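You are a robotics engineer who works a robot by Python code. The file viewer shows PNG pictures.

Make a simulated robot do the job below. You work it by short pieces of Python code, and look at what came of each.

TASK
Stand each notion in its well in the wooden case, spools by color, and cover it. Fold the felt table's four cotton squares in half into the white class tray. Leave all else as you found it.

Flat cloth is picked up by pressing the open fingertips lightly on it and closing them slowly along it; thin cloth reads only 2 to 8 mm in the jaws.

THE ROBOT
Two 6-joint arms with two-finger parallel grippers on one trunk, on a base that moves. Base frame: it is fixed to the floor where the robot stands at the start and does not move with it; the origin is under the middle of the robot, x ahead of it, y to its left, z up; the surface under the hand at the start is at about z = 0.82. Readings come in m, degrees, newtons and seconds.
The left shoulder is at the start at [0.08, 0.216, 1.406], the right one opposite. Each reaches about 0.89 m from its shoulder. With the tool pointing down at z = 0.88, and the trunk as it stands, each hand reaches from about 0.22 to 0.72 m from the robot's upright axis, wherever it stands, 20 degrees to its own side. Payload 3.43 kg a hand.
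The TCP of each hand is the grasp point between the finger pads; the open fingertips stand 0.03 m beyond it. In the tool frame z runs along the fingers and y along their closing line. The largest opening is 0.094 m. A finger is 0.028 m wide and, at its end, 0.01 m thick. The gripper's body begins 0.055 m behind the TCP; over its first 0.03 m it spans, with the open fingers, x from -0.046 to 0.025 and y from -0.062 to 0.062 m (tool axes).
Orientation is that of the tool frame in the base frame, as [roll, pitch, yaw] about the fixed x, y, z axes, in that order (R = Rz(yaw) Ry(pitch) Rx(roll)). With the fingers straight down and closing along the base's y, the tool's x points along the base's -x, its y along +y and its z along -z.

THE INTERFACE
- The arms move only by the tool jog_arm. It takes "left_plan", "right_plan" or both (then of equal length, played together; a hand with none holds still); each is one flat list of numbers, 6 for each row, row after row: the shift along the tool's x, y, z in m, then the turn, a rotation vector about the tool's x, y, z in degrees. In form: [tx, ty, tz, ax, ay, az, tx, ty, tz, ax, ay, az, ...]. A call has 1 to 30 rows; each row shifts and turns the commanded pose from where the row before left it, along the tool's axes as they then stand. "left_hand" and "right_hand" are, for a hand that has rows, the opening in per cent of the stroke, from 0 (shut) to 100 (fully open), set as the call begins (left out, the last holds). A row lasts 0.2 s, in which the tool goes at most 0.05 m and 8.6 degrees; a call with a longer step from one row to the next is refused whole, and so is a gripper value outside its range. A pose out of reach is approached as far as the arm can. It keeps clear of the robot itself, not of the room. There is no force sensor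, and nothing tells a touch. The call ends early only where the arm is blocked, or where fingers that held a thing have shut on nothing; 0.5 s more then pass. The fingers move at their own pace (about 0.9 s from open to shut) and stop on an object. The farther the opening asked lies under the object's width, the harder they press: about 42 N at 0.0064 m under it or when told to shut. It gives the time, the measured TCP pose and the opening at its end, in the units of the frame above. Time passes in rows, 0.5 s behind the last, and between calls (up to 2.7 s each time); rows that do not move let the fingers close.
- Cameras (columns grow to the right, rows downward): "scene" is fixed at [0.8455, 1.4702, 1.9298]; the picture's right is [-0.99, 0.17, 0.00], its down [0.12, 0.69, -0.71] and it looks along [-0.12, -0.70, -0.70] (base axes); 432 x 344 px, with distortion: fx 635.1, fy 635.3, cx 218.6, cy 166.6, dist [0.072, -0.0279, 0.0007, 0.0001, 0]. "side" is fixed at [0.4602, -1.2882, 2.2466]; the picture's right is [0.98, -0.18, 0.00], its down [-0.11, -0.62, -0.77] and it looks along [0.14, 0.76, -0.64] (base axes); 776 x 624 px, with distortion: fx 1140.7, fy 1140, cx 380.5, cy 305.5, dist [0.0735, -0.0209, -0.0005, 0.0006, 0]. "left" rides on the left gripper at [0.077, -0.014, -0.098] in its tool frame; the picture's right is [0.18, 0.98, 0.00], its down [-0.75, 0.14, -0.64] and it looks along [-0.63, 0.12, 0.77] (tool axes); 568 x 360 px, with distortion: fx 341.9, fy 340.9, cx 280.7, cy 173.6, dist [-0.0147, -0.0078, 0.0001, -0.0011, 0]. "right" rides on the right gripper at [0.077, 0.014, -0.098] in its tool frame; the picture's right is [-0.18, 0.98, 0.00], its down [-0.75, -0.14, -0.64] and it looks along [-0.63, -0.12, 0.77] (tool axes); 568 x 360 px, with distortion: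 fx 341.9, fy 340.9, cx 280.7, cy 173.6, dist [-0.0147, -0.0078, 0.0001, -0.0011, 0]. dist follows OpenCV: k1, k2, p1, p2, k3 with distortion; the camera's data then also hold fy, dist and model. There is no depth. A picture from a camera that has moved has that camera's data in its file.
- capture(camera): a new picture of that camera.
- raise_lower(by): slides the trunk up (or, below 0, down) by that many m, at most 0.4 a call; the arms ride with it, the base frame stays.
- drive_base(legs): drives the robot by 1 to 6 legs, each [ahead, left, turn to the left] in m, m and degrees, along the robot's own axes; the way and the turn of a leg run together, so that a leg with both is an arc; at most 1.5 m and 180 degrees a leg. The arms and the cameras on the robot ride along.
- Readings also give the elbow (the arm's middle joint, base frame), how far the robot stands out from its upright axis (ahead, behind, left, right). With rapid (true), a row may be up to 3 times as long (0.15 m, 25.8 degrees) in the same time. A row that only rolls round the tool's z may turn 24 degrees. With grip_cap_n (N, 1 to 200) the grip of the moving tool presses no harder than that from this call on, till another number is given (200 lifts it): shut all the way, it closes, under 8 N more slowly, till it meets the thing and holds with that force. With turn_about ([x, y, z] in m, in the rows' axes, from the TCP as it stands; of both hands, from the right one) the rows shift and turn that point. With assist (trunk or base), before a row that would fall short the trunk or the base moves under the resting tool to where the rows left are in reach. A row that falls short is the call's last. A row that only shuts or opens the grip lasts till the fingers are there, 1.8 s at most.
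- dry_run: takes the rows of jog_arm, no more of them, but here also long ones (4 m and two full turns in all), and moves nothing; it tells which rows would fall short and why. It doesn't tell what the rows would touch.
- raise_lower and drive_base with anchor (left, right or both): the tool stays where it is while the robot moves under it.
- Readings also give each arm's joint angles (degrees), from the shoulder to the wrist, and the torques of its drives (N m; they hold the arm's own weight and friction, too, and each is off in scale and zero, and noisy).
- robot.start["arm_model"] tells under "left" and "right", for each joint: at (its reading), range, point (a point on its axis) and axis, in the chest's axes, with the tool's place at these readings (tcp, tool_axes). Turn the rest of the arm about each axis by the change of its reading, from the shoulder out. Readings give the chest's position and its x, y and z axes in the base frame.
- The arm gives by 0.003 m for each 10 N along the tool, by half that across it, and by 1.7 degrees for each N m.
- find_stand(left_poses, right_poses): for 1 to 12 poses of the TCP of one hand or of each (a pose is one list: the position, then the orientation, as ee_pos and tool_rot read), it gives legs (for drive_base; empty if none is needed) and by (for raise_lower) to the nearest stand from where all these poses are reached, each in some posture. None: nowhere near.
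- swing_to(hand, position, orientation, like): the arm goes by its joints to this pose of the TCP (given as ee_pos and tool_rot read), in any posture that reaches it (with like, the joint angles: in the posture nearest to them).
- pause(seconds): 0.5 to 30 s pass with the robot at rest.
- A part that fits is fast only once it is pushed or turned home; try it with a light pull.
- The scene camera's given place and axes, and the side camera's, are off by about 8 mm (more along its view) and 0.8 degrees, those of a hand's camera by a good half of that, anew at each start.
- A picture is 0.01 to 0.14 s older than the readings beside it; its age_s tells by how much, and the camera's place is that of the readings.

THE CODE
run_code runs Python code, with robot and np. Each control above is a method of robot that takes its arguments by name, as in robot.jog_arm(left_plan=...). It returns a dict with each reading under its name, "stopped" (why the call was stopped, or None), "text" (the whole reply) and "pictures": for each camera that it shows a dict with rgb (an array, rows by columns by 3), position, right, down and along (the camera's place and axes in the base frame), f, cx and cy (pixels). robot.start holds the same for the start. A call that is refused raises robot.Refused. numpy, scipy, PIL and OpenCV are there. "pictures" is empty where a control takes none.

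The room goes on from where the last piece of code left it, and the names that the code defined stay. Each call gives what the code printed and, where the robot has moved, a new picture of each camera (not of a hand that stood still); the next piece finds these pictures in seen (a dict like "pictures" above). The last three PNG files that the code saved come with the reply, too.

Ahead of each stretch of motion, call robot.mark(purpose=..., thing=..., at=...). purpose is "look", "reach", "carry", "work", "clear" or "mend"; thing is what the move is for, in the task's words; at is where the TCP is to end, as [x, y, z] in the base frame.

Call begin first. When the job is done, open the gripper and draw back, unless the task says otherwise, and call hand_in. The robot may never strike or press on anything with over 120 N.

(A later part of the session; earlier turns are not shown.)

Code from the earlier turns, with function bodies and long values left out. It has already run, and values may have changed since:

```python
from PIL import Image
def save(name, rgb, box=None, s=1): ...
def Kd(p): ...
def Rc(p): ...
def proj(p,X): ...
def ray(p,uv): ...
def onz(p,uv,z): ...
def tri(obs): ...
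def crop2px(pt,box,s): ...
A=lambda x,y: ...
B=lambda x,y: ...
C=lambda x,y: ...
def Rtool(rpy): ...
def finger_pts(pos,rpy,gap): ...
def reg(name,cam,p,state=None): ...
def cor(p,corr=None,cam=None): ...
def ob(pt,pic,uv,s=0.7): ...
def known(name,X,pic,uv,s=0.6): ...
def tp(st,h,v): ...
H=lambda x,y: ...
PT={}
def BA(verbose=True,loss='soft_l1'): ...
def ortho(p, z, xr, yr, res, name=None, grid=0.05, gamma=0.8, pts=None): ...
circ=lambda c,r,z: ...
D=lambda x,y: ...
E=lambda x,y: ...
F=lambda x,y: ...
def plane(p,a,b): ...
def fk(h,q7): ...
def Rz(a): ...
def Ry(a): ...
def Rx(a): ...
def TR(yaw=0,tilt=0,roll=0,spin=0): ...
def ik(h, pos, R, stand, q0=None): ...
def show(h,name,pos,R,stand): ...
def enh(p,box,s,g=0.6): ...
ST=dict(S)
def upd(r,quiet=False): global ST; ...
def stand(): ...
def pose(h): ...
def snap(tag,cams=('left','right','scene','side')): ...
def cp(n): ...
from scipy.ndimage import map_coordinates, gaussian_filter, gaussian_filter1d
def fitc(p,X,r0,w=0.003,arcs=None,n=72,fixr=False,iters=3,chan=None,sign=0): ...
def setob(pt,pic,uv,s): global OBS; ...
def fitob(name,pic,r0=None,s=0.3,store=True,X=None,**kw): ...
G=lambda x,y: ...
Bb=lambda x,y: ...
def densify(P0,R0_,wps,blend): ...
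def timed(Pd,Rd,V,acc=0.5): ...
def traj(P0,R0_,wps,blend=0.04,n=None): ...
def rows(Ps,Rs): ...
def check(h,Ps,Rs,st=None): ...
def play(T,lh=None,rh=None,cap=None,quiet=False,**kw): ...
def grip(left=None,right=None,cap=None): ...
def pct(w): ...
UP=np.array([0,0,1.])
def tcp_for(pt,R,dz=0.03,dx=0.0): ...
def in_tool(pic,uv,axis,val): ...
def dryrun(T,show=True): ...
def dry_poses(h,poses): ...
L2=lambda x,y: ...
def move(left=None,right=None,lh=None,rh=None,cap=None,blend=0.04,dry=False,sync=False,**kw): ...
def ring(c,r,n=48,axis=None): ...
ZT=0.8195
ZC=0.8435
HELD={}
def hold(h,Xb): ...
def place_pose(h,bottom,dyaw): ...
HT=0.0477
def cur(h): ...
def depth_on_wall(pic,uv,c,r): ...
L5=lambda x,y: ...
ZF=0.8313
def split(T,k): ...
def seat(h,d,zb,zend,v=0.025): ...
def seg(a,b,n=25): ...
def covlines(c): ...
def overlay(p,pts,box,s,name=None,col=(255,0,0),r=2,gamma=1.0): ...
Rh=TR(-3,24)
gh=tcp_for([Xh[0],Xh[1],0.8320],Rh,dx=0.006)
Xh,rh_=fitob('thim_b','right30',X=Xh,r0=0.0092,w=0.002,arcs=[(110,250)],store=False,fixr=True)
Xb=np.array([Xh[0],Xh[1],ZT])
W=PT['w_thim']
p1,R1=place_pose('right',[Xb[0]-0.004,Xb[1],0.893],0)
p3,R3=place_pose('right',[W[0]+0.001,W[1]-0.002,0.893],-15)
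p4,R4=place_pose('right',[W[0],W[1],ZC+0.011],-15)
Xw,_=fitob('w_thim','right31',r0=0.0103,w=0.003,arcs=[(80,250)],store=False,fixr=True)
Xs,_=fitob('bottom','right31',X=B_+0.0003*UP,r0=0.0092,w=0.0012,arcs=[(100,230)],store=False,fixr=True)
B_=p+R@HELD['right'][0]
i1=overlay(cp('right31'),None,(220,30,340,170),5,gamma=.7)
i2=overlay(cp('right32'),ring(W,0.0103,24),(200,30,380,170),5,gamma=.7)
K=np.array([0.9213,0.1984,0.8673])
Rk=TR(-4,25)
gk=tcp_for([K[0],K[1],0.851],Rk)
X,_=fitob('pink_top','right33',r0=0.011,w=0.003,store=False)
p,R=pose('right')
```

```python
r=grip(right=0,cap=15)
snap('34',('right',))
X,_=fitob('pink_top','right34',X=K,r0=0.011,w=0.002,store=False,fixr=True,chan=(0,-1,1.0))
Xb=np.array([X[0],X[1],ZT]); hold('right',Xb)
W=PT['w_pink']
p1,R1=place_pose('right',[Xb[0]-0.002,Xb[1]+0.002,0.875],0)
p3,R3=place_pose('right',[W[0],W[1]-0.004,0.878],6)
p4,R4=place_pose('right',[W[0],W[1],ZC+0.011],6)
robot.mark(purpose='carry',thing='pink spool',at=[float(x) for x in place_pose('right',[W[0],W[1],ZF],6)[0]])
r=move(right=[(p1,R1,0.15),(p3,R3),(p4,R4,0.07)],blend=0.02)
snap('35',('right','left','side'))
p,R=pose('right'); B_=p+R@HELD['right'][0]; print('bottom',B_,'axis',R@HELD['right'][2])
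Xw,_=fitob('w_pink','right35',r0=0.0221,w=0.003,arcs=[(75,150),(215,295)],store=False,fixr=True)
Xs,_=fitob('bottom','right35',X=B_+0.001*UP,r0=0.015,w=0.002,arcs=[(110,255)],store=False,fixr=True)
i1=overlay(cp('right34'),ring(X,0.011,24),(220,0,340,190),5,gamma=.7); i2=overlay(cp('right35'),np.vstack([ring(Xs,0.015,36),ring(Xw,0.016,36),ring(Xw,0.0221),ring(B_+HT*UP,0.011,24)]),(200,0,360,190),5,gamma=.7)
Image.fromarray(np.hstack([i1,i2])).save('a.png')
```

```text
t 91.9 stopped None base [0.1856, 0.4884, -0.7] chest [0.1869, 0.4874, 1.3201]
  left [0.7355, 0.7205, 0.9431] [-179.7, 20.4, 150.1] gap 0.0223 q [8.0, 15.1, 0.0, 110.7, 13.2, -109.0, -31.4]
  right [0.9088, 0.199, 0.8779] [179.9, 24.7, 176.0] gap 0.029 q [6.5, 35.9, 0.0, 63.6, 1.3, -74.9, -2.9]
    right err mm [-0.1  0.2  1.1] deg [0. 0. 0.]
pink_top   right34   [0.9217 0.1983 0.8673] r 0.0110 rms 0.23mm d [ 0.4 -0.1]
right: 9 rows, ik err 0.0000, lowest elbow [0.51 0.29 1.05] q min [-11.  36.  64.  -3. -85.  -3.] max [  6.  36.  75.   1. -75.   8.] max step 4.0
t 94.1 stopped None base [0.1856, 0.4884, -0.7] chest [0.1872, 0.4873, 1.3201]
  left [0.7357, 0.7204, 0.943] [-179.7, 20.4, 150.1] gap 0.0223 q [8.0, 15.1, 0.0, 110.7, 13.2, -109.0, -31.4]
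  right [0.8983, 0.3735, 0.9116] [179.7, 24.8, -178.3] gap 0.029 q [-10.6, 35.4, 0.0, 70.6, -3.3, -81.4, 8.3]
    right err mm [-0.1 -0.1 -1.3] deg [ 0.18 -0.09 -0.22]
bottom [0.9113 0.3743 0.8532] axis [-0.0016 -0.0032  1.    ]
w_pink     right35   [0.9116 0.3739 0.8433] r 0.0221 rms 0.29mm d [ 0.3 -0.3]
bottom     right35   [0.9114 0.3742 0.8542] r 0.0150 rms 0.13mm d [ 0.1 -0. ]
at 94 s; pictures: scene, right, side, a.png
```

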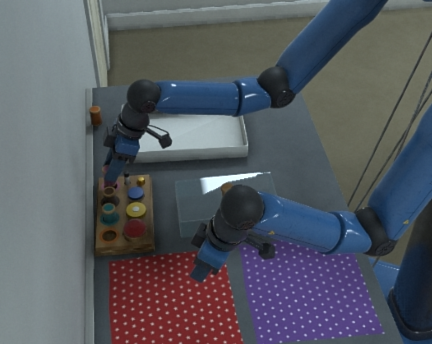

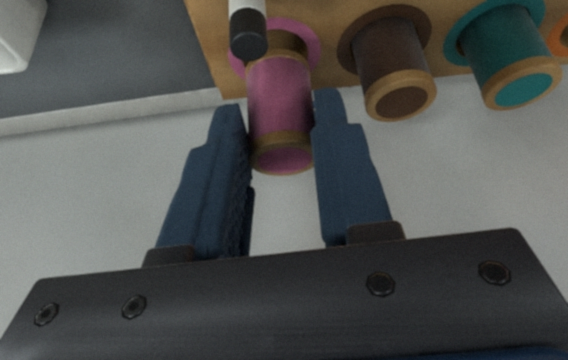

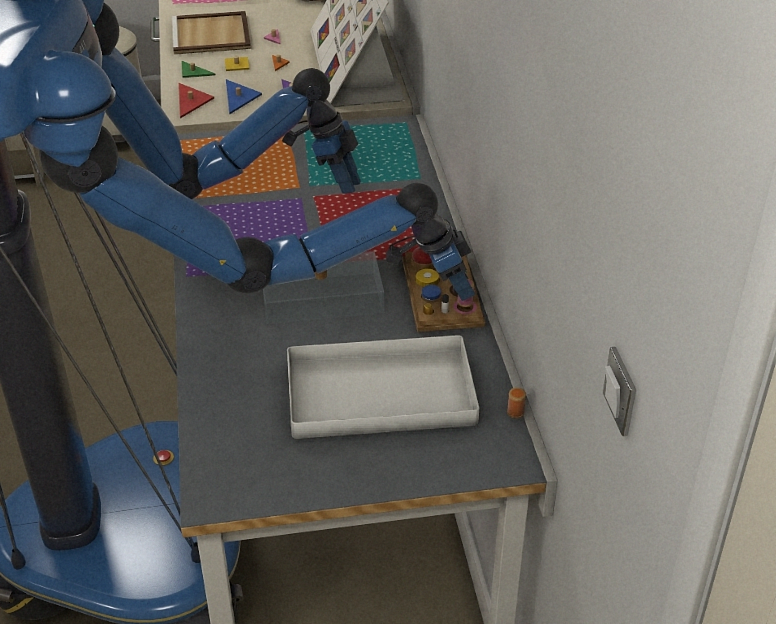

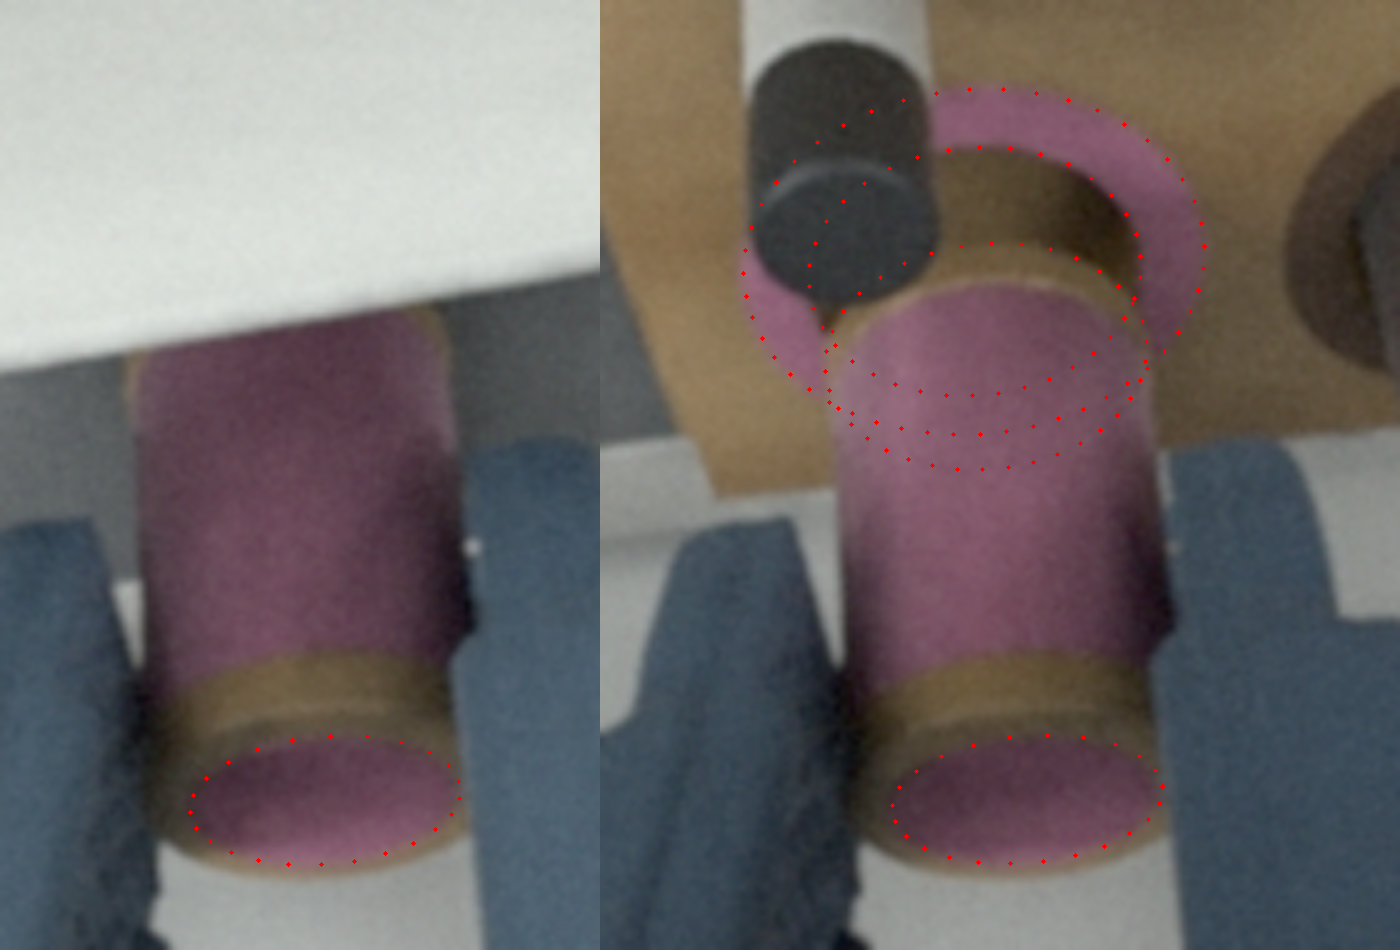

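```python
r=seat('right',[0.0001,-0.0002],B_[2],0.8322)
snap('36',('right',))
p,R=pose('right'); B_=p+R@HELD['right'][0]; print('bottom',B_,ST['right_joint torques'])
overlay(cp('right36'),np.vstack([ring(W,0.016,36),ring(B_+HT*UP,0.011,24)]),(200,20,400,200),5,'a.png',gamma=.7)
O=np.array([0.9393,0.0983,0.8673]); fitob('orange_top','right34',X=O,r0=0.011,w=0.002,store=False,fixr=True)
# wall line: where the wall meets the flush strip
overlay(cp('right34'),np.vstack([seg([0.9665,-0.06,0.818],[0.973,0.5,0.818],80),seg([0.9497,-0.06,0.818],[0.956,0.5,0.818],80)]),(0,40,568,230),2.6,'b.png',gamma=.8)
```

```text
right: 5 rows, ik err 0.0000, lowest elbow [0.5  0.31 1.04] q min [-11.  35.  68.  -3. -81.   8.] max [-11.  35.  70.  -3. -78.   8.] max step 1.0
t 95.3 stopped None base [0.1856, 0.4884, -0.7] chest [0.1871, 0.4874, 1.3201]
  left [0.7356, 0.7205, 0.9431] [-179.7, 20.4, 150.1] gap 0.0223 q [8.0, 15.1, 0.0, 110.7, 13.2, -109.0, -31.4]
  right [0.8985, 0.3732, 0.8912] [179.6, 24.9, -178.3] gap 0.029 q [-10.5, 34.8, 0.0, 67.8, -3.3, -78.0, 8.4]
    right err mm [ 0.1 -0.1  0.6] deg [ 0.09 -0.1   0.04]
bottom [0.9116 0.3741 0.8328] [0.33, 19.94, -0.23, 7.06, -0.16, 0.57, 0.16]
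orange_top right34   [0.9387 0.0983 0.8673] r 0.0110 rms 0.18mm d [-0.6 -0. ]
at 95 s; pictures: scene, right, side, a.png, b.png
```

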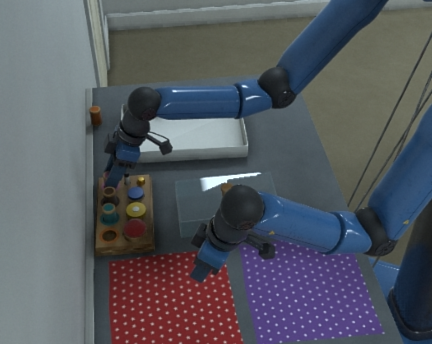

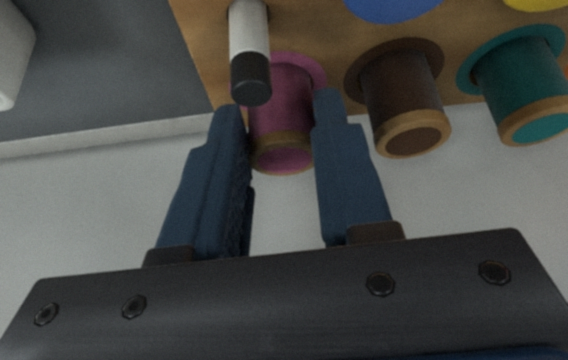

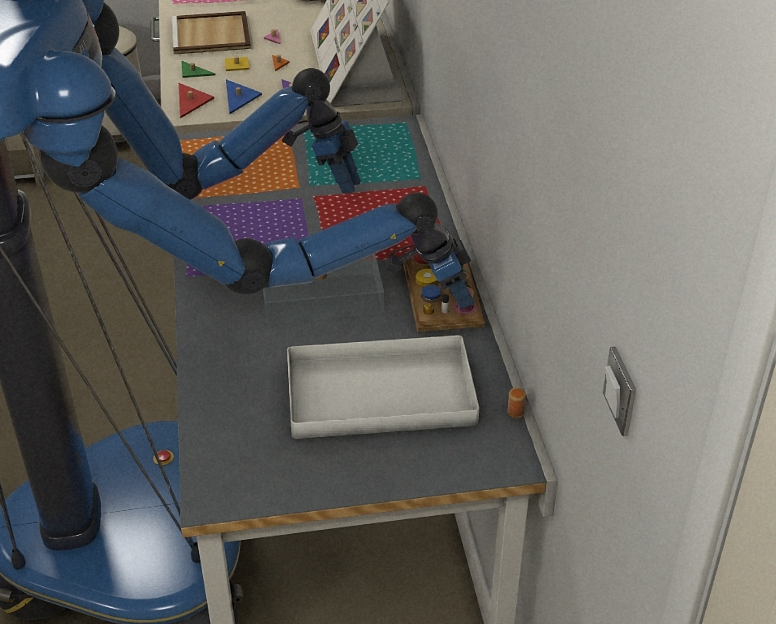

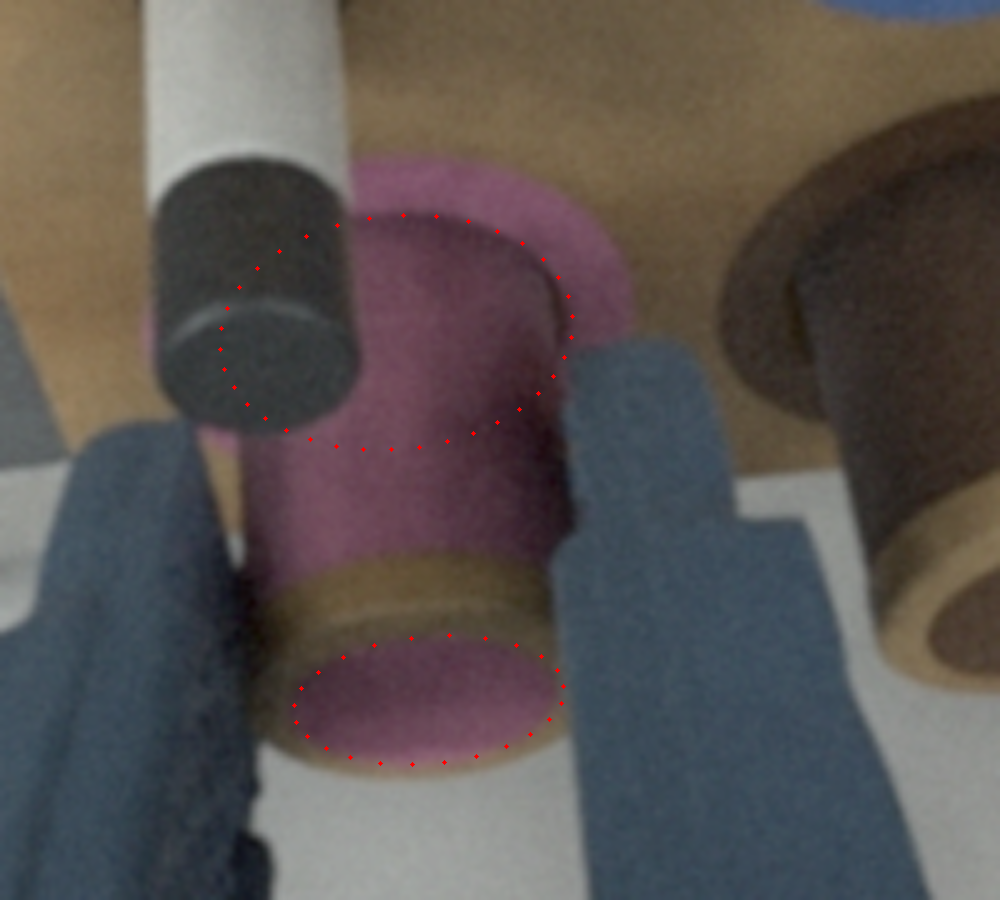

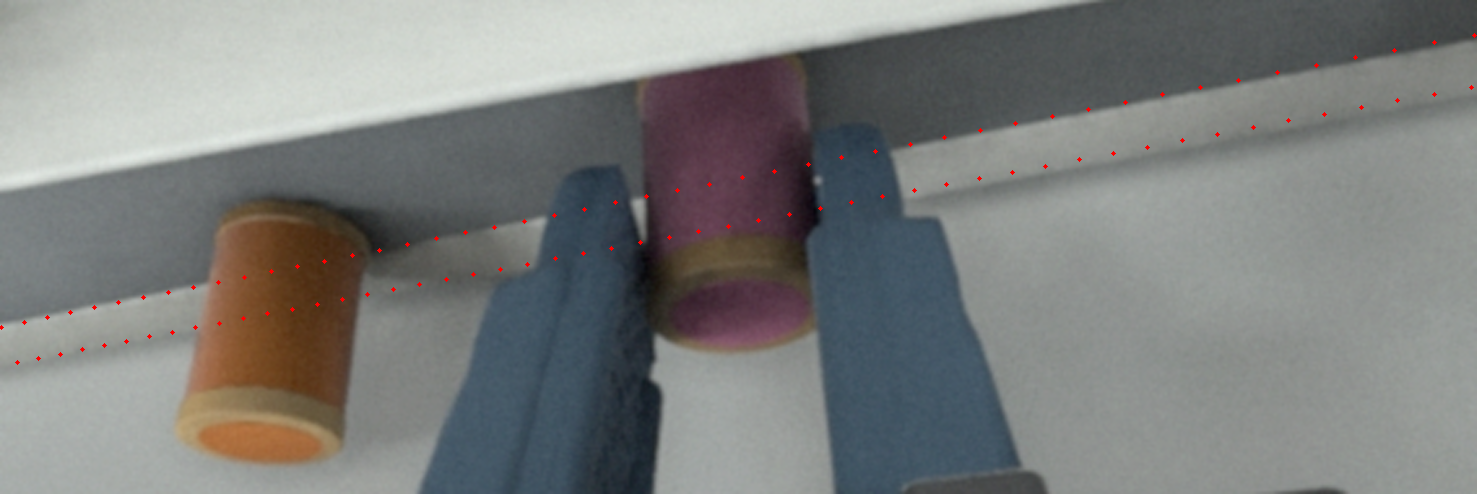

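```python
p,R=pose('right')
robot.mark(purpose='clear',thing='pink spool',at=[float(x) for x in p+0.04*UP])
r=grip(right=pct(0.036))
r=move(right=[(p+np.array([0.0,-0.001,0.036]),R,0.15)],quiet=True)
O=np.array([0.9389,0.0983,0.8673])
Ro=TR(-3,27); go=tcp_for([O[0],O[1],0.851],Ro)
robot.mark(purpose='reach',thing='orange spool',at=[float(x) for x in go])
r=move(right=[(go+0.048*UP+np.array([-0.008,0.004,0]),Ro),(go,Ro,0.07)],blend=0.018,rh=pct(0.046))
snap('37',('right',))
X,_=fitob('orange_top','right37',X=O,r0=0.011,w=0.002,store=False,fixr=True)
p,R=pose('right'); print('top in tool',R.T@(X-p))
```

```text
t 96.1 stopped None base [0.1856, 0.4884, -0.7] chest [0.1871, 0.4874, 1.3201]
  left [0.7356, 0.7205, 0.9431] [-179.7, 20.4, 150.1] gap 0.0223 q [8.0, 15.1, 0.0, 110.7, 13.2, -109.0, -31.4]
  right [0.8989, 0.3732, 0.8913] [179.6, 24.9, -178.3] gap 0.0359 q [-10.5, 34.9, 0.0, 67.7, -3.3, -78.0, 8.4]
    right err mm [0.4 0.  0.1] deg [0. 0. 0.]
right: 3 rows, ik err 0.0001, lowest elbow [0.5  0.31 1.04] q min [-11.  35.  68.  -3. -84.   8.] max [-10.  36.  73.  -3. -78.   8.] max step 3.0
    right err mm [ 0.   0.1 -0.2] deg [-0. -0. -0.]
right: 11 rows, ik err 0.0000, lowest elbow [0.5  0.27 1.04] q min [-10.  35.  51.  -3. -84. -15.] max [ 16.  42.  74.   7. -67.   8.] max step 4.0
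t 99.8 stopped None base [0.1856, 0.4884, -0.7] chest [0.1872, 0.4873, 1.3201]
  left [0.7357, 0.7204, 0.943] [-179.7, 20.4, 150.1] gap 0.0223 q [8.0, 15.1, 0.0, 110.7, 13.2, -109.0, -31.4]
  right [0.9255, 0.0991, 0.8794] [-179.4, 26.9, 177.4] gap 0.046 q [15.9, 42.3, 0.0, 51.7, 6.1, -67.7, -14.6]
    right err mm [0.2 0.1 1.7] deg [-0.53  0.13  0.13]
orange_top right37   [0.9397 0.0981 0.8673] r 0.0110 rms 0.22mm d [ 0.8 -0.2]
top in tool [-0.0073 -0.0002  0.0173]
at 100 s; pictures: scene, right, side
```

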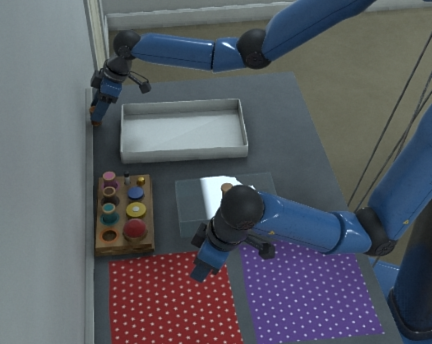

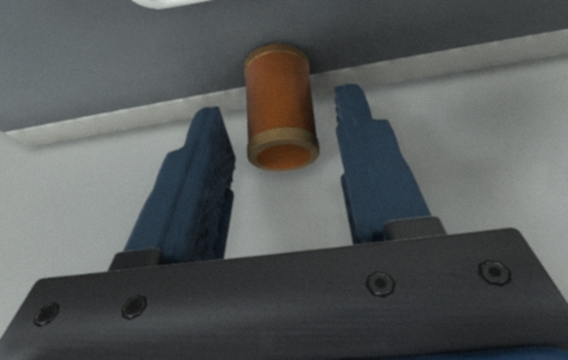

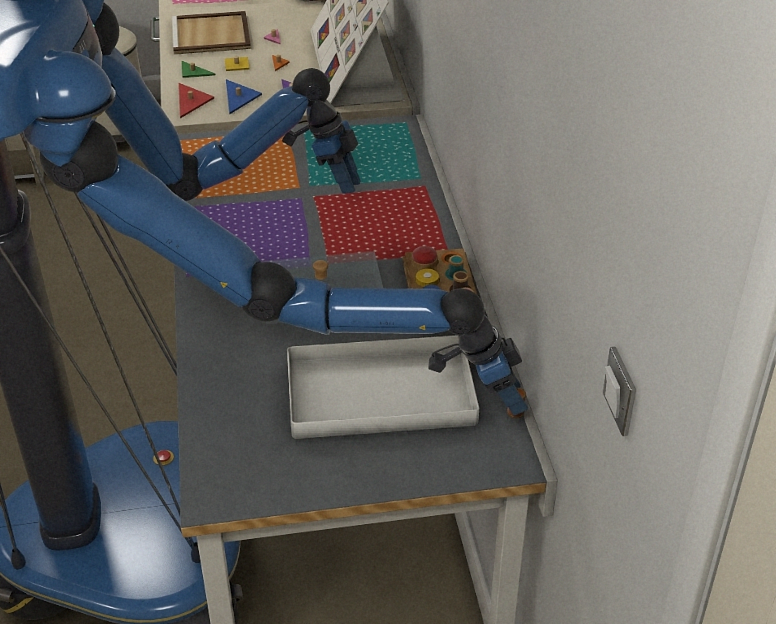

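```python
r=grip(right=0,cap=15)
snap('38',('right',))
X,_=fitob('orange_top','right38',X=X,r0=0.011,w=0.002,store=False,fixr=True)
Xs,_=fitob('bottom','right38',X=[X[0],X[1],ZT+0.001],r0=0.015,w=0.002,arcs=[(110,255)],store=False,fixr=True)
Xb=np.array([Xs[0],Xs[1],ZT]); hold('right',Xb)
W=PT['w_orange']
p1,R1=place_pose('right',[Xb[0]-0.012,Xb[1]+0.004,0.895],0)
p3,R3=place_pose('right',[W[0]-0.001,W[1],0.903],9)
p4,R4=place_pose('right',[W[0],W[1],ZC+0.011],9)
robot.mark(purpose='carry',thing='orange spool',at=[float(x) for x in place_pose('right',[W[0],W[1],ZF],9)[0]])
r=move(right=[(p1,R1,0.15),(p3,R3),(p4,R4,0.06)],blend=0.018)
snap('39',('right','left'))
p,R=pose('right'); B_=p+R@HELD['right'][0]; print('bottom',B_,'axis',R@HELD['right'][2])
Xw,_=fitob('w_orange','right39',r0=0.016,w=0.003,arcs=[(110,265)],store=False,fixr=True)
Xs,_=fitob('bottom','right39',X=B_+0.001*UP,r0=0.015,w=0.002,arcs=[(120,255)],store=False,fixr=True)
overlay(cp('right39'),np.vstack([ring(Xs,0.015,36),ring(Xw,0.016,36),ring(Xw,0.0221),ring(B_+HT*UP,0.011,24)]),(180,0,380,190),5,'a.png',gamma=.7)
```

```text
t 101.6 stopped None base [0.1856, 0.4884, -0.7] chest [0.1871, 0.4873, 1.3201]
  left [0.7356, 0.7204, 0.9431] [-179.7, 20.4, 150.1] gap 0.0223 q [8.0, 15.1, 0.0, 110.7, 13.2, -109.0, -31.4]
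  right [0.9257, 0.0994, 0.8796] [-179.4, 26.8, 177.5] gap 0.029 q [15.9, 42.4, 0.0, 51.5, 6.0, -67.8, -14.6]
    right err mm [0.2 0.3 0.2] deg [0.  0.1 0.1]
orange_top right38   [0.9409 0.0987 0.8673] r 0.0110 rms 0.15mm d [1.1 0.6]
bottom     right38   [0.9403 0.0979 0.8205] r 0.0150 rms 0.12mm d [-0.6 -0.8]
right: 18 rows, ik err 0.0000, lowest elbow [0.51 0.27 1.05] q min [-25.  37.  51.  -9. -86. -15.] max [ 16.  46.  76.   6. -68.  19.] max step 6.0
t 105.6 stopped None base [0.1856, 0.4884, -0.7] chest [0.1872, 0.4874, 1.3201]
  left [0.7357, 0.7205, 0.943] [-179.7, 20.4, 150.1] gap 0.0223 q [8.0, 15.1, 0.0, 110.7, 13.2, -109.0, -31.4]
  right [0.9072, 0.529, 0.9165] [-179.6, 27.0, -173.8] gap 0.029 q [-24.8, 45.1, 0.0, 53.1, -9.0, -72.7, 19.1]
    right err mm [1.  0.  1.9] deg [ 0.2  -0.18 -0.21]
bottom [0.9221 0.53   0.8564] axis [-0.0031 -0.0035  1.    ]
w_orange   right39   [0.922  0.5292 0.8433] r 0.0160 rms 0.10mm d [ 1.1 -0.6]
bottom     right39   [0.9218 0.5299 0.8574] r 0.0150 rms 0.08mm d [-0.2 -0.1]
at 106 s; pictures: scene, right, side, a.png
```

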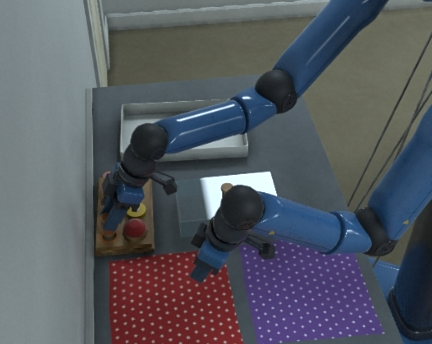

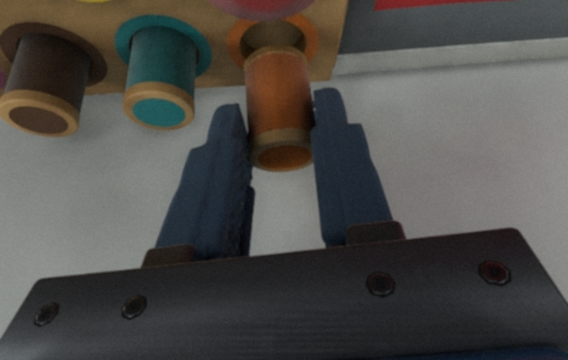

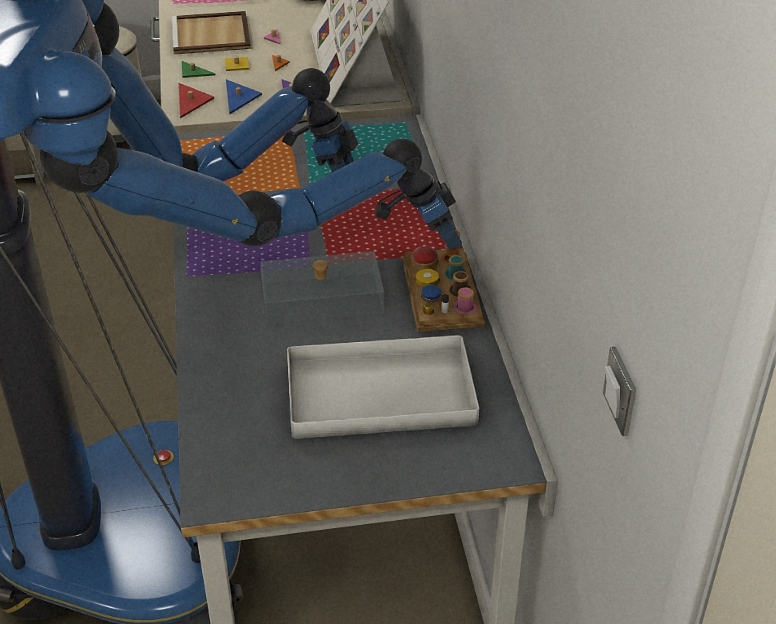

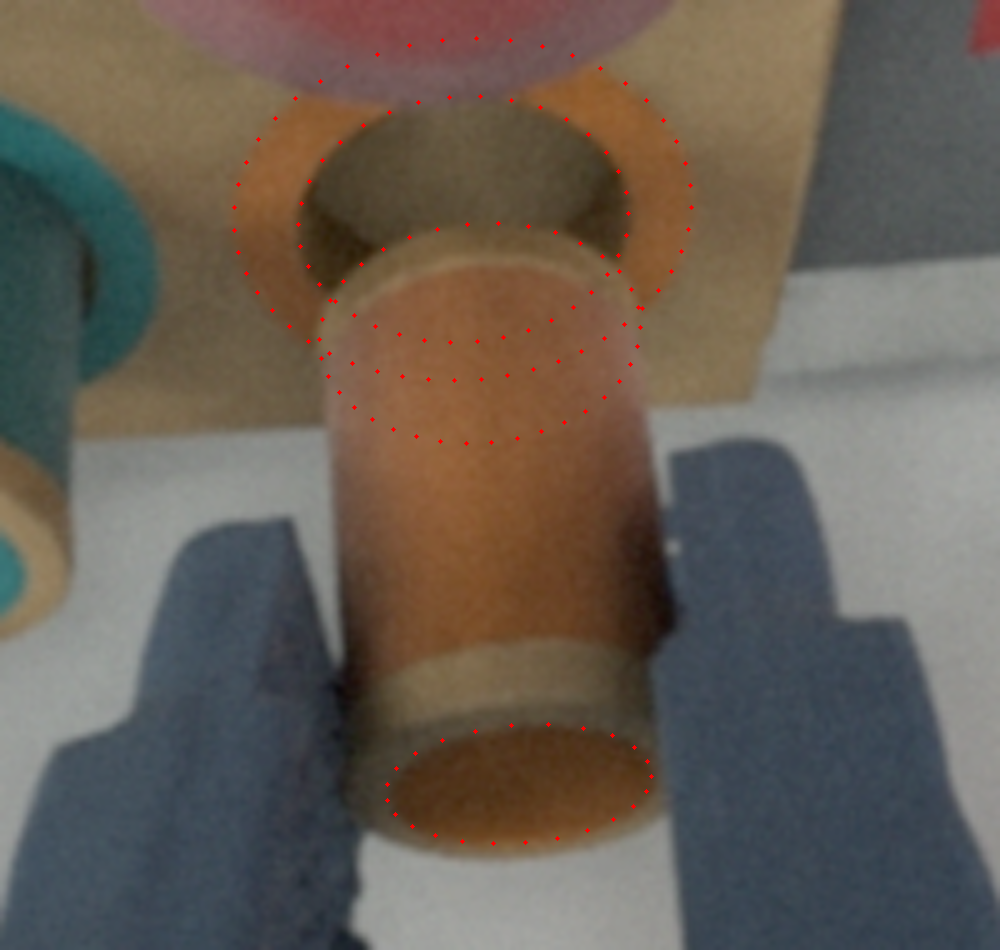

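```python
p,R=pose('right')
r=move(right=[(p+np.array([0.0,-0.0006,ZC+0.0035-B_[2]]),R,0.03)])
snap('40',('right','left'))
p,R=pose('right'); B_=p+R@HELD['right'][0]; print('bottom',B_)
Xw,_=fitob('w_orange','right40',r0=0.016,w=0.002,arcs=[(120,255)],store=False,fixr=True)
Xs,_=fitob('bottom','right40',X=B_+0.001*UP,r0=0.015,w=0.001,arcs=[(120,255)],store=False,fixr=True)
i1=overlay(cp('right40'),np.vstack([ring(Xs,0.015,36),ring(Xw,0.016,36)]),(220,0,340,110),6,gamma=.7)
i2=overlay(cp('left40'),np.vstack([ring(B_+0.001*UP,0.015,36),ring(W,0.016,36)]),(150,165,210,220),12,gamma=.7)
Image.fromarray(np.hstack([i1,i2])).save('a.png')
```

```text
right: 2 rows, ik err 0.0000, lowest elbow [0.52 0.39 1.09] q min [-25.  45.  51.  -9. -73.  19.] max [-25.  45.  53.  -9. -71.  19.] max step 1.0
t 106.4 stopped None base [0.1856, 0.4884, -0.7] chest [0.1872, 0.4875, 1.3201]
  left [0.7357, 0.7206, 0.943] [-179.7, 20.4, 150.1] gap 0.0223 q [8.0, 15.1, 0.0, 110.7, 13.2, -109.0, -31.4]
  right [0.9069, 0.5284, 0.9065] [-179.6, 27.0, -173.8] gap 0.029 q [-24.7, 45.0, 0.0, 51.6, -9.0, -71.0, 19.3]
    right err mm [-0.3  0.  -0.6] deg [ 0. -0.  0.]
bottom [0.9218 0.5294 0.8464]
w_orange   right40   [0.9211 0.5295 0.8433] r 0.0160 rms 0.09mm d [ 0.3 -0.3]
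bottom     right40   [0.9213 0.5294 0.8474] r 0.0150 rms 0.10mm d [-0.4  0. ]
at 106 s; pictures: scene, right, side, a.png
```

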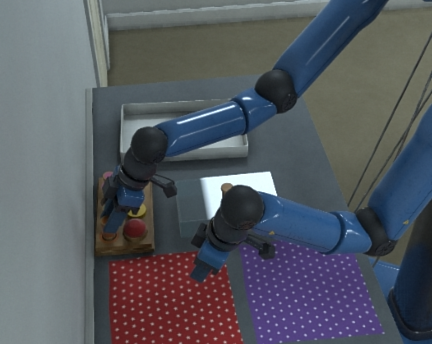

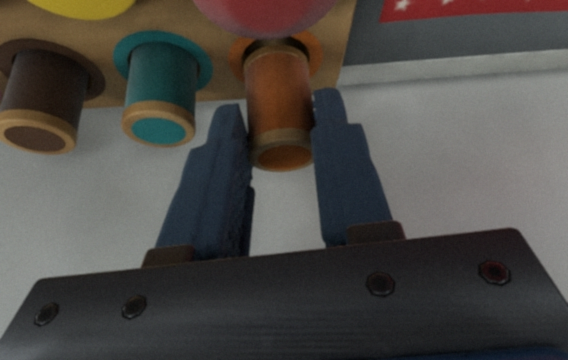

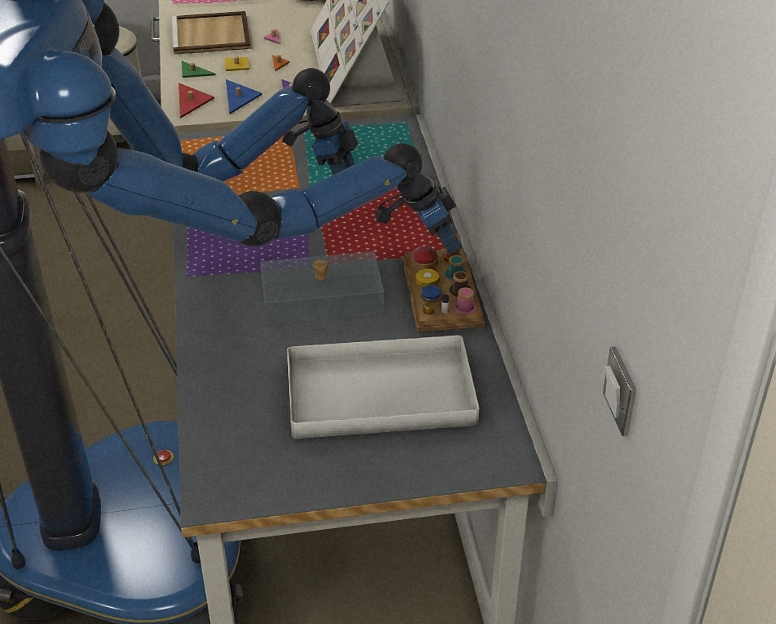

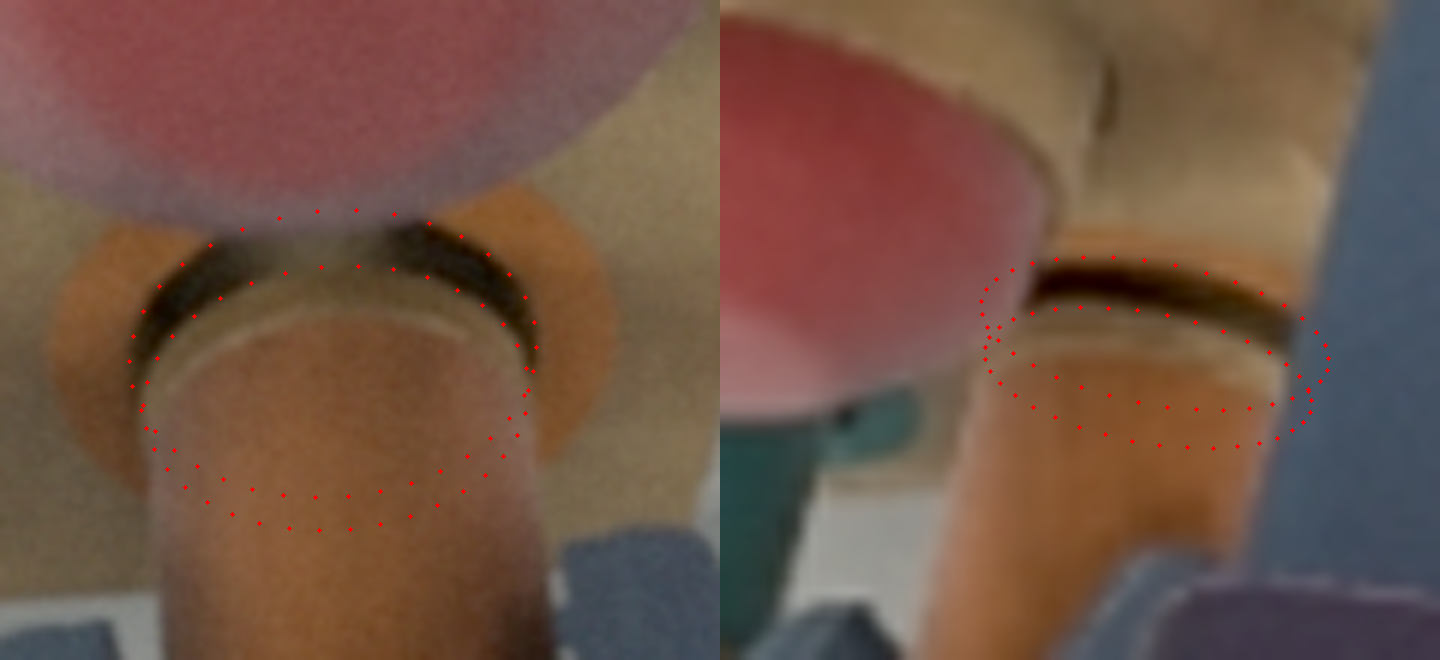

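```python
p,R=pose('right')
r=move(right=[(p+np.array([-0.0001,0.0,0.8322-B_[2]]),R,0.025)])
snap('41',('right','left','side','scene'))
p,R=pose('right'); B_=p+R@HELD['right'][0]; print('bottom',B_)
fitob('top','right41',X=B_+HT*UP,r0=0.011,w=0.002,store=False,fixr=True)
ang=np.degrees(np.arctan2(*(PT['w_orange']-PT['w_pink'])[[1,0]])); print('case axis',ang)
def rect(c,a,L,W_,z,n=40):
    u=Rz(a)[:,0]; v=Rz(a)[:,1]; c=np.array([c[0],c[1],z])
    k=[c+su*L/2*u+sv*W_/2*v for su,sv in((1,1),(1,-1),(-1,-1),(-1,1))]
    return np.vstack([seg(k[i],k[(i+1)%4],n) for i in range(4)])
def fit_edge(pic,a,b,w=0.003,n=30,sign=0):
    # horizontal edge from a to b (same z); returns points on the strongest edge
    p=cp(pic); img=gaussian_filter(p['rgb'].astype(float),(0.6,0.6,0))
    a=np.array(a,float); b=np.array(b,float); u=(b-a)/np.linalg.norm(b-a); nn=np.array([-u[1],u[0],0])
    base=np.linspace(a,b,n); s=np.linspace(-w,w,61); pts=base[:,None]+s[None,:,None]*nn
    uv=proj(p,pts.reshape(-1,3))
    prof=np.stack([map_coordinates(img[...,c],[uv[:,1],uv[:,0]],order=3,mode='nearest') for c in range(3)],-1).reshape(n,61,3)
    return s,prof
cc=np.array([0.8856,0.4555]); 
for i,(pic,box,s) in enumerate((('right1',(100,70,440,240),4),('left14',(80,0,568,230),3),('left21',(0,100,240,240),6))):
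    overlay(cp(pic),np.vstack([rect(cc,ang,0.220,0.120,ZC),rect(cc,ang,0.232,0.132,ZF)]),box,s,'abc'[i]+'.png',gamma=.7,r=1)
```

```text
right: 3 rows, ik err 0.0001, lowest elbow [0.52 0.39 1.09] q min [-25.  45.  49.  -9. -71.  19.] max [-25.  45.  51.  -9. -68.  20.] max step 1.0
t 107.4 stopped None base [0.1856, 0.4884, -0.7] chest [0.1872, 0.4874, 1.3201]
  left [0.7357, 0.7205, 0.943] [-179.7, 20.4, 150.1] gap 0.0223 q [8.0, 15.1, 0.0, 110.7, 13.2, -109.0, -31.4]
  right [0.9066, 0.5282, 0.8924] [-179.6, 27.0, -173.8] gap 0.029 q [-24.7, 45.0, 0.0, 49.0, -9.2, -68.5, 19.7]
    right err mm [-0.2 -0.2  0.1] deg [ 0. -0.  0.]
bottom [0.9215 0.5292 0.8323]
top        right41   [0.922  0.5298 0.88  ] r 0.0110 rms 0.26mm d [0.5 0.7]
case axis 86.47958874278986
at 107 s; pictures: scene, right, side, a.png, b.png, c.png
```

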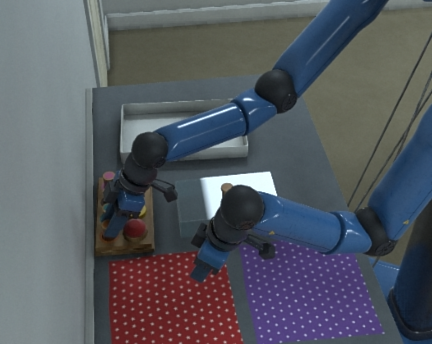

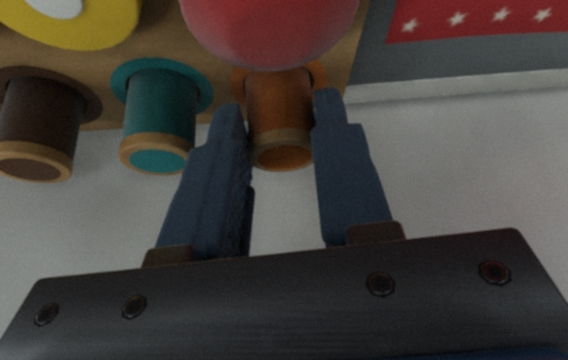

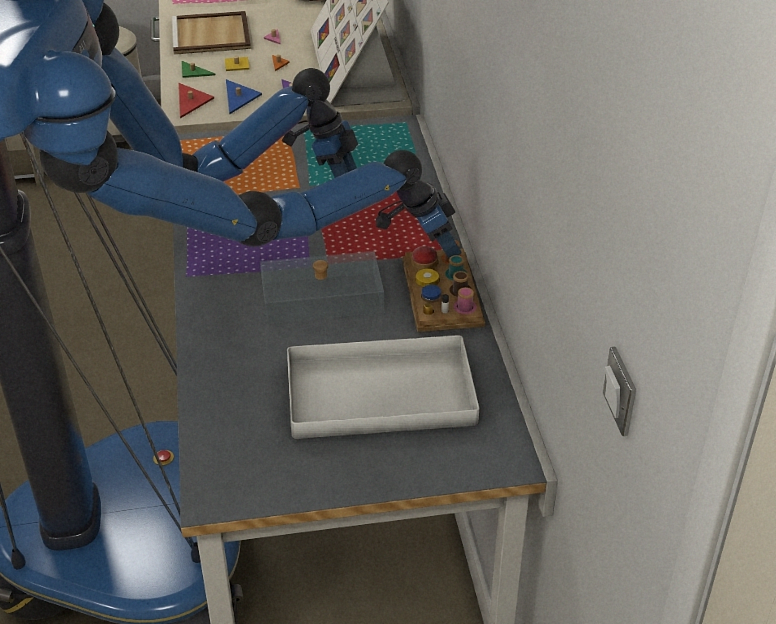

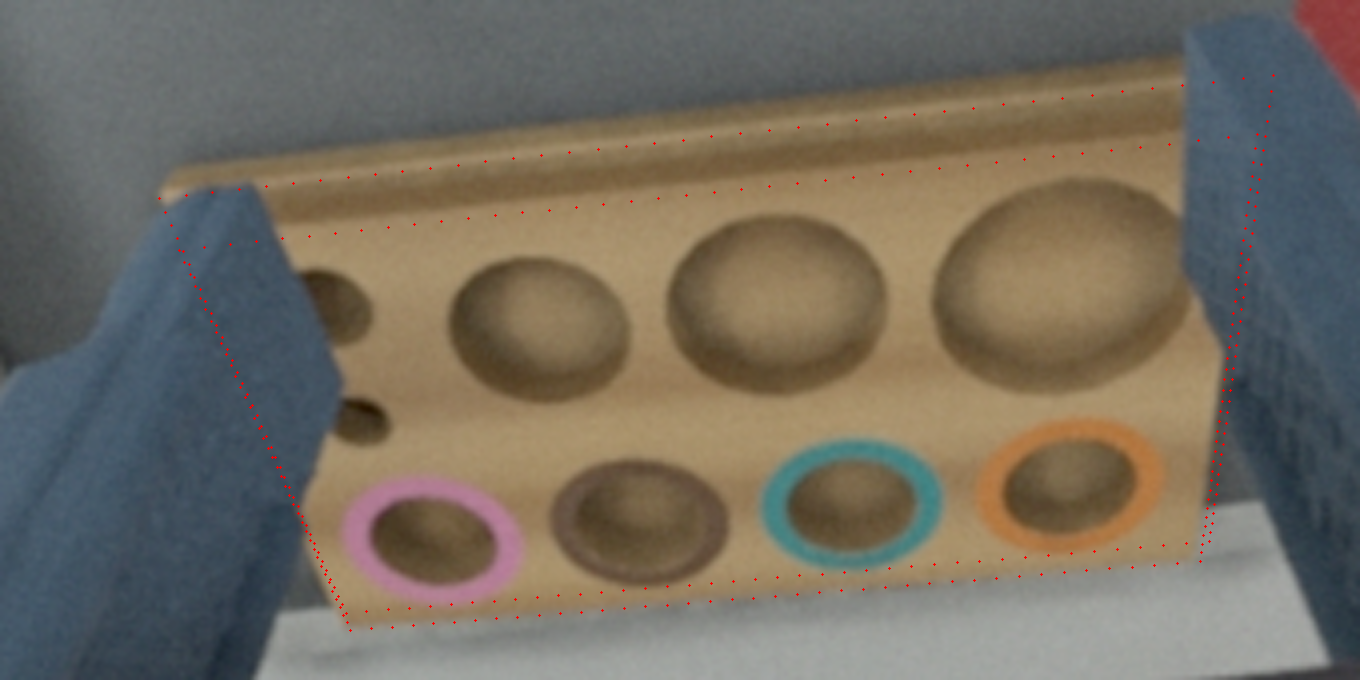

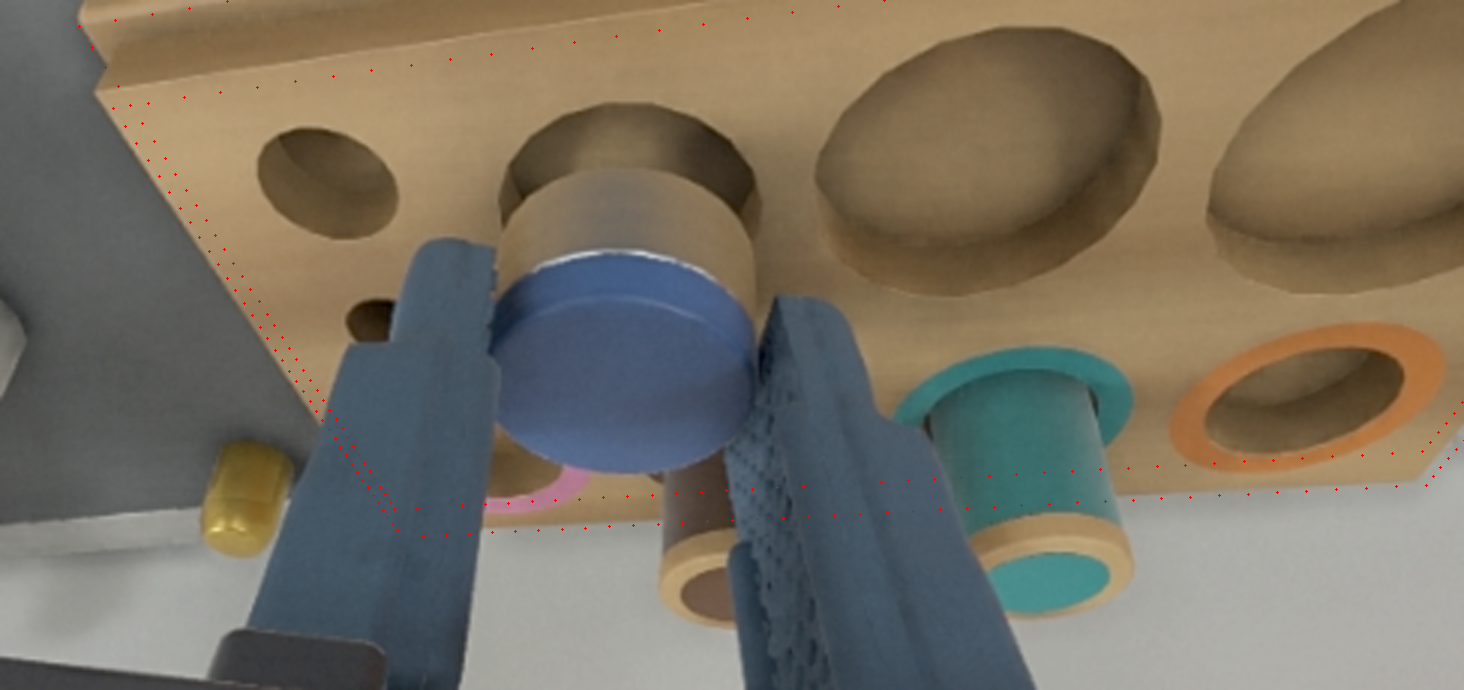

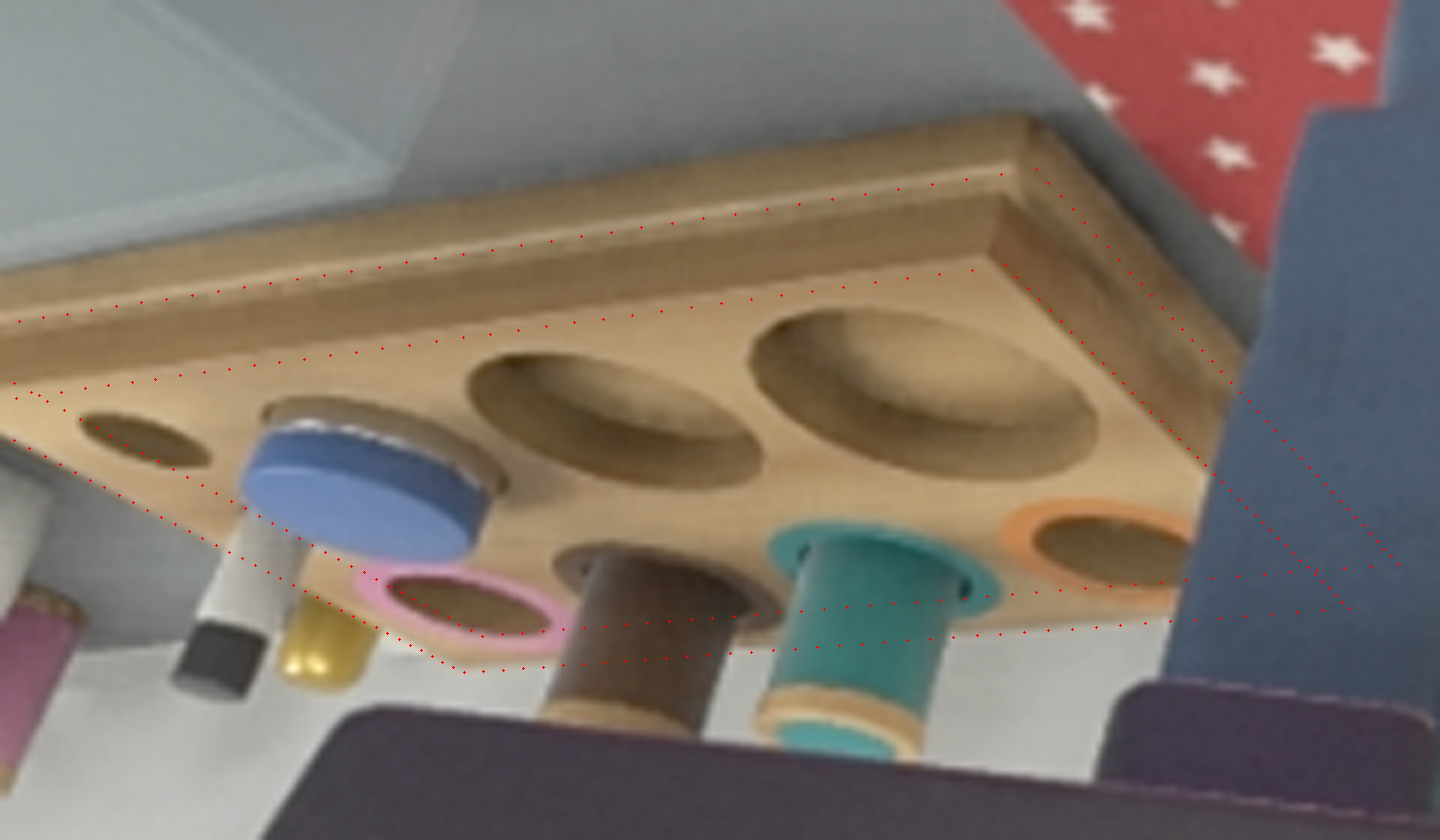

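```python
bp=lambda pic,pt,box,s,z: onz(cp(pic),crop2px(pt,box,s),z)
NR=bp('left14',(97,94),(80,0),3,ZC); FL1=bp('left14',(1420,479),(80,0),3,ZC); NL=bp('left21',(988,256),(0,100),6,ZC)
FR=bp('right1',(348,627),(100,70),4,ZC); FL2=bp('right1',(1198,561),(100,70),4,ZC); FL3=bp('left5',(1410,358),(130,0),4.5,ZC)
FR2=bp('right35',(716-600,497),(200,0),5,ZC); FL4=bp('right39',(751,401),(180,0),5,ZC); NL2=bp('right23',(913,66),(150,0),4,ZC); NR2=bp('right31',(3,316),(200,0),5,ZC)
Ra=Rz(ang)
for n,v in dict(NR=NR,NR2=NR2,NL=NL,NL2=NL2,FR=FR,FR2=FR2,FL1=FL1,FL2=FL2,FL3=FL3,FL4=FL4).items(): print(n,v,(Ra.T@(v-np.r_[cc,ZC]))[:2])
cs=[PT['cov1'],PT['cov2'],PT['cov3'],PT['cov4']]; print(cs,PT['knob_top'])
cl=covlines(cs)
def stretch(im,lo=2,hi=98):
    g=im.astype(float); a,b=np.percentile(g,[lo,hi]); return np.clip((g-a)/(b-a)*255,0,255).astype(np.uint8)
def ov2(pic,pts,box,s,name=None,r=1,lo=2,hi=98):
    p=dict(cp(pic)); im=p['rgb'].copy(); im[box[1]:box[3],box[0]:box[2]]=stretch(im[box[1]:box[3],box[0]:box[2]],lo,hi); p['rgb']=im
    return overlay(p,pts,box,s,name,r=r)
ov2('left2',cl,(280,20,568,240),5,'a.png',lo=15,hi=95); ov2('right1',cl,(130,0,420,80),5,'b.png'); ov2('left41',cl,(0,0,160,160),7,'c.png',lo=25)
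```

```text
NR [0.8164 0.3486 0.8435] [-0.1109  0.0625]
NR2 [0.8162 0.3495 0.8435] [-0.1101  0.0627]
NL [0.8298 0.5681 0.8435] [0.1089 0.0626]
NL2 [0.8301 0.5666 0.8435] [0.1075 0.0622]
FR [0.9374 0.3418 0.8435] [-0.1103 -0.0587]
FR2 [0.9372 0.3406 0.8435] [-0.1115 -0.0586]
FL1 [0.9499 0.5597 0.8435] [ 0.108  -0.0578]
FL2 [0.9522 0.5611 0.8435] [ 0.1095 -0.06  ]
FL3 [0.9506 0.56   0.8435] [ 0.1083 -0.0584]
FL4 [0.952  0.5592 0.8435] [ 0.1076 -0.06  ]
[array([0.7588, 0.412 , 0.8733]), array([0.7628, 0.542 , 0.8732]), array([0.5336, 0.5481, 0.8732]), array([0.529 , 0.4175, 0.8732])] [0.6456 0.4779 0.903 ]
at 107 s; pictures: a.png, b.png, c.png
```

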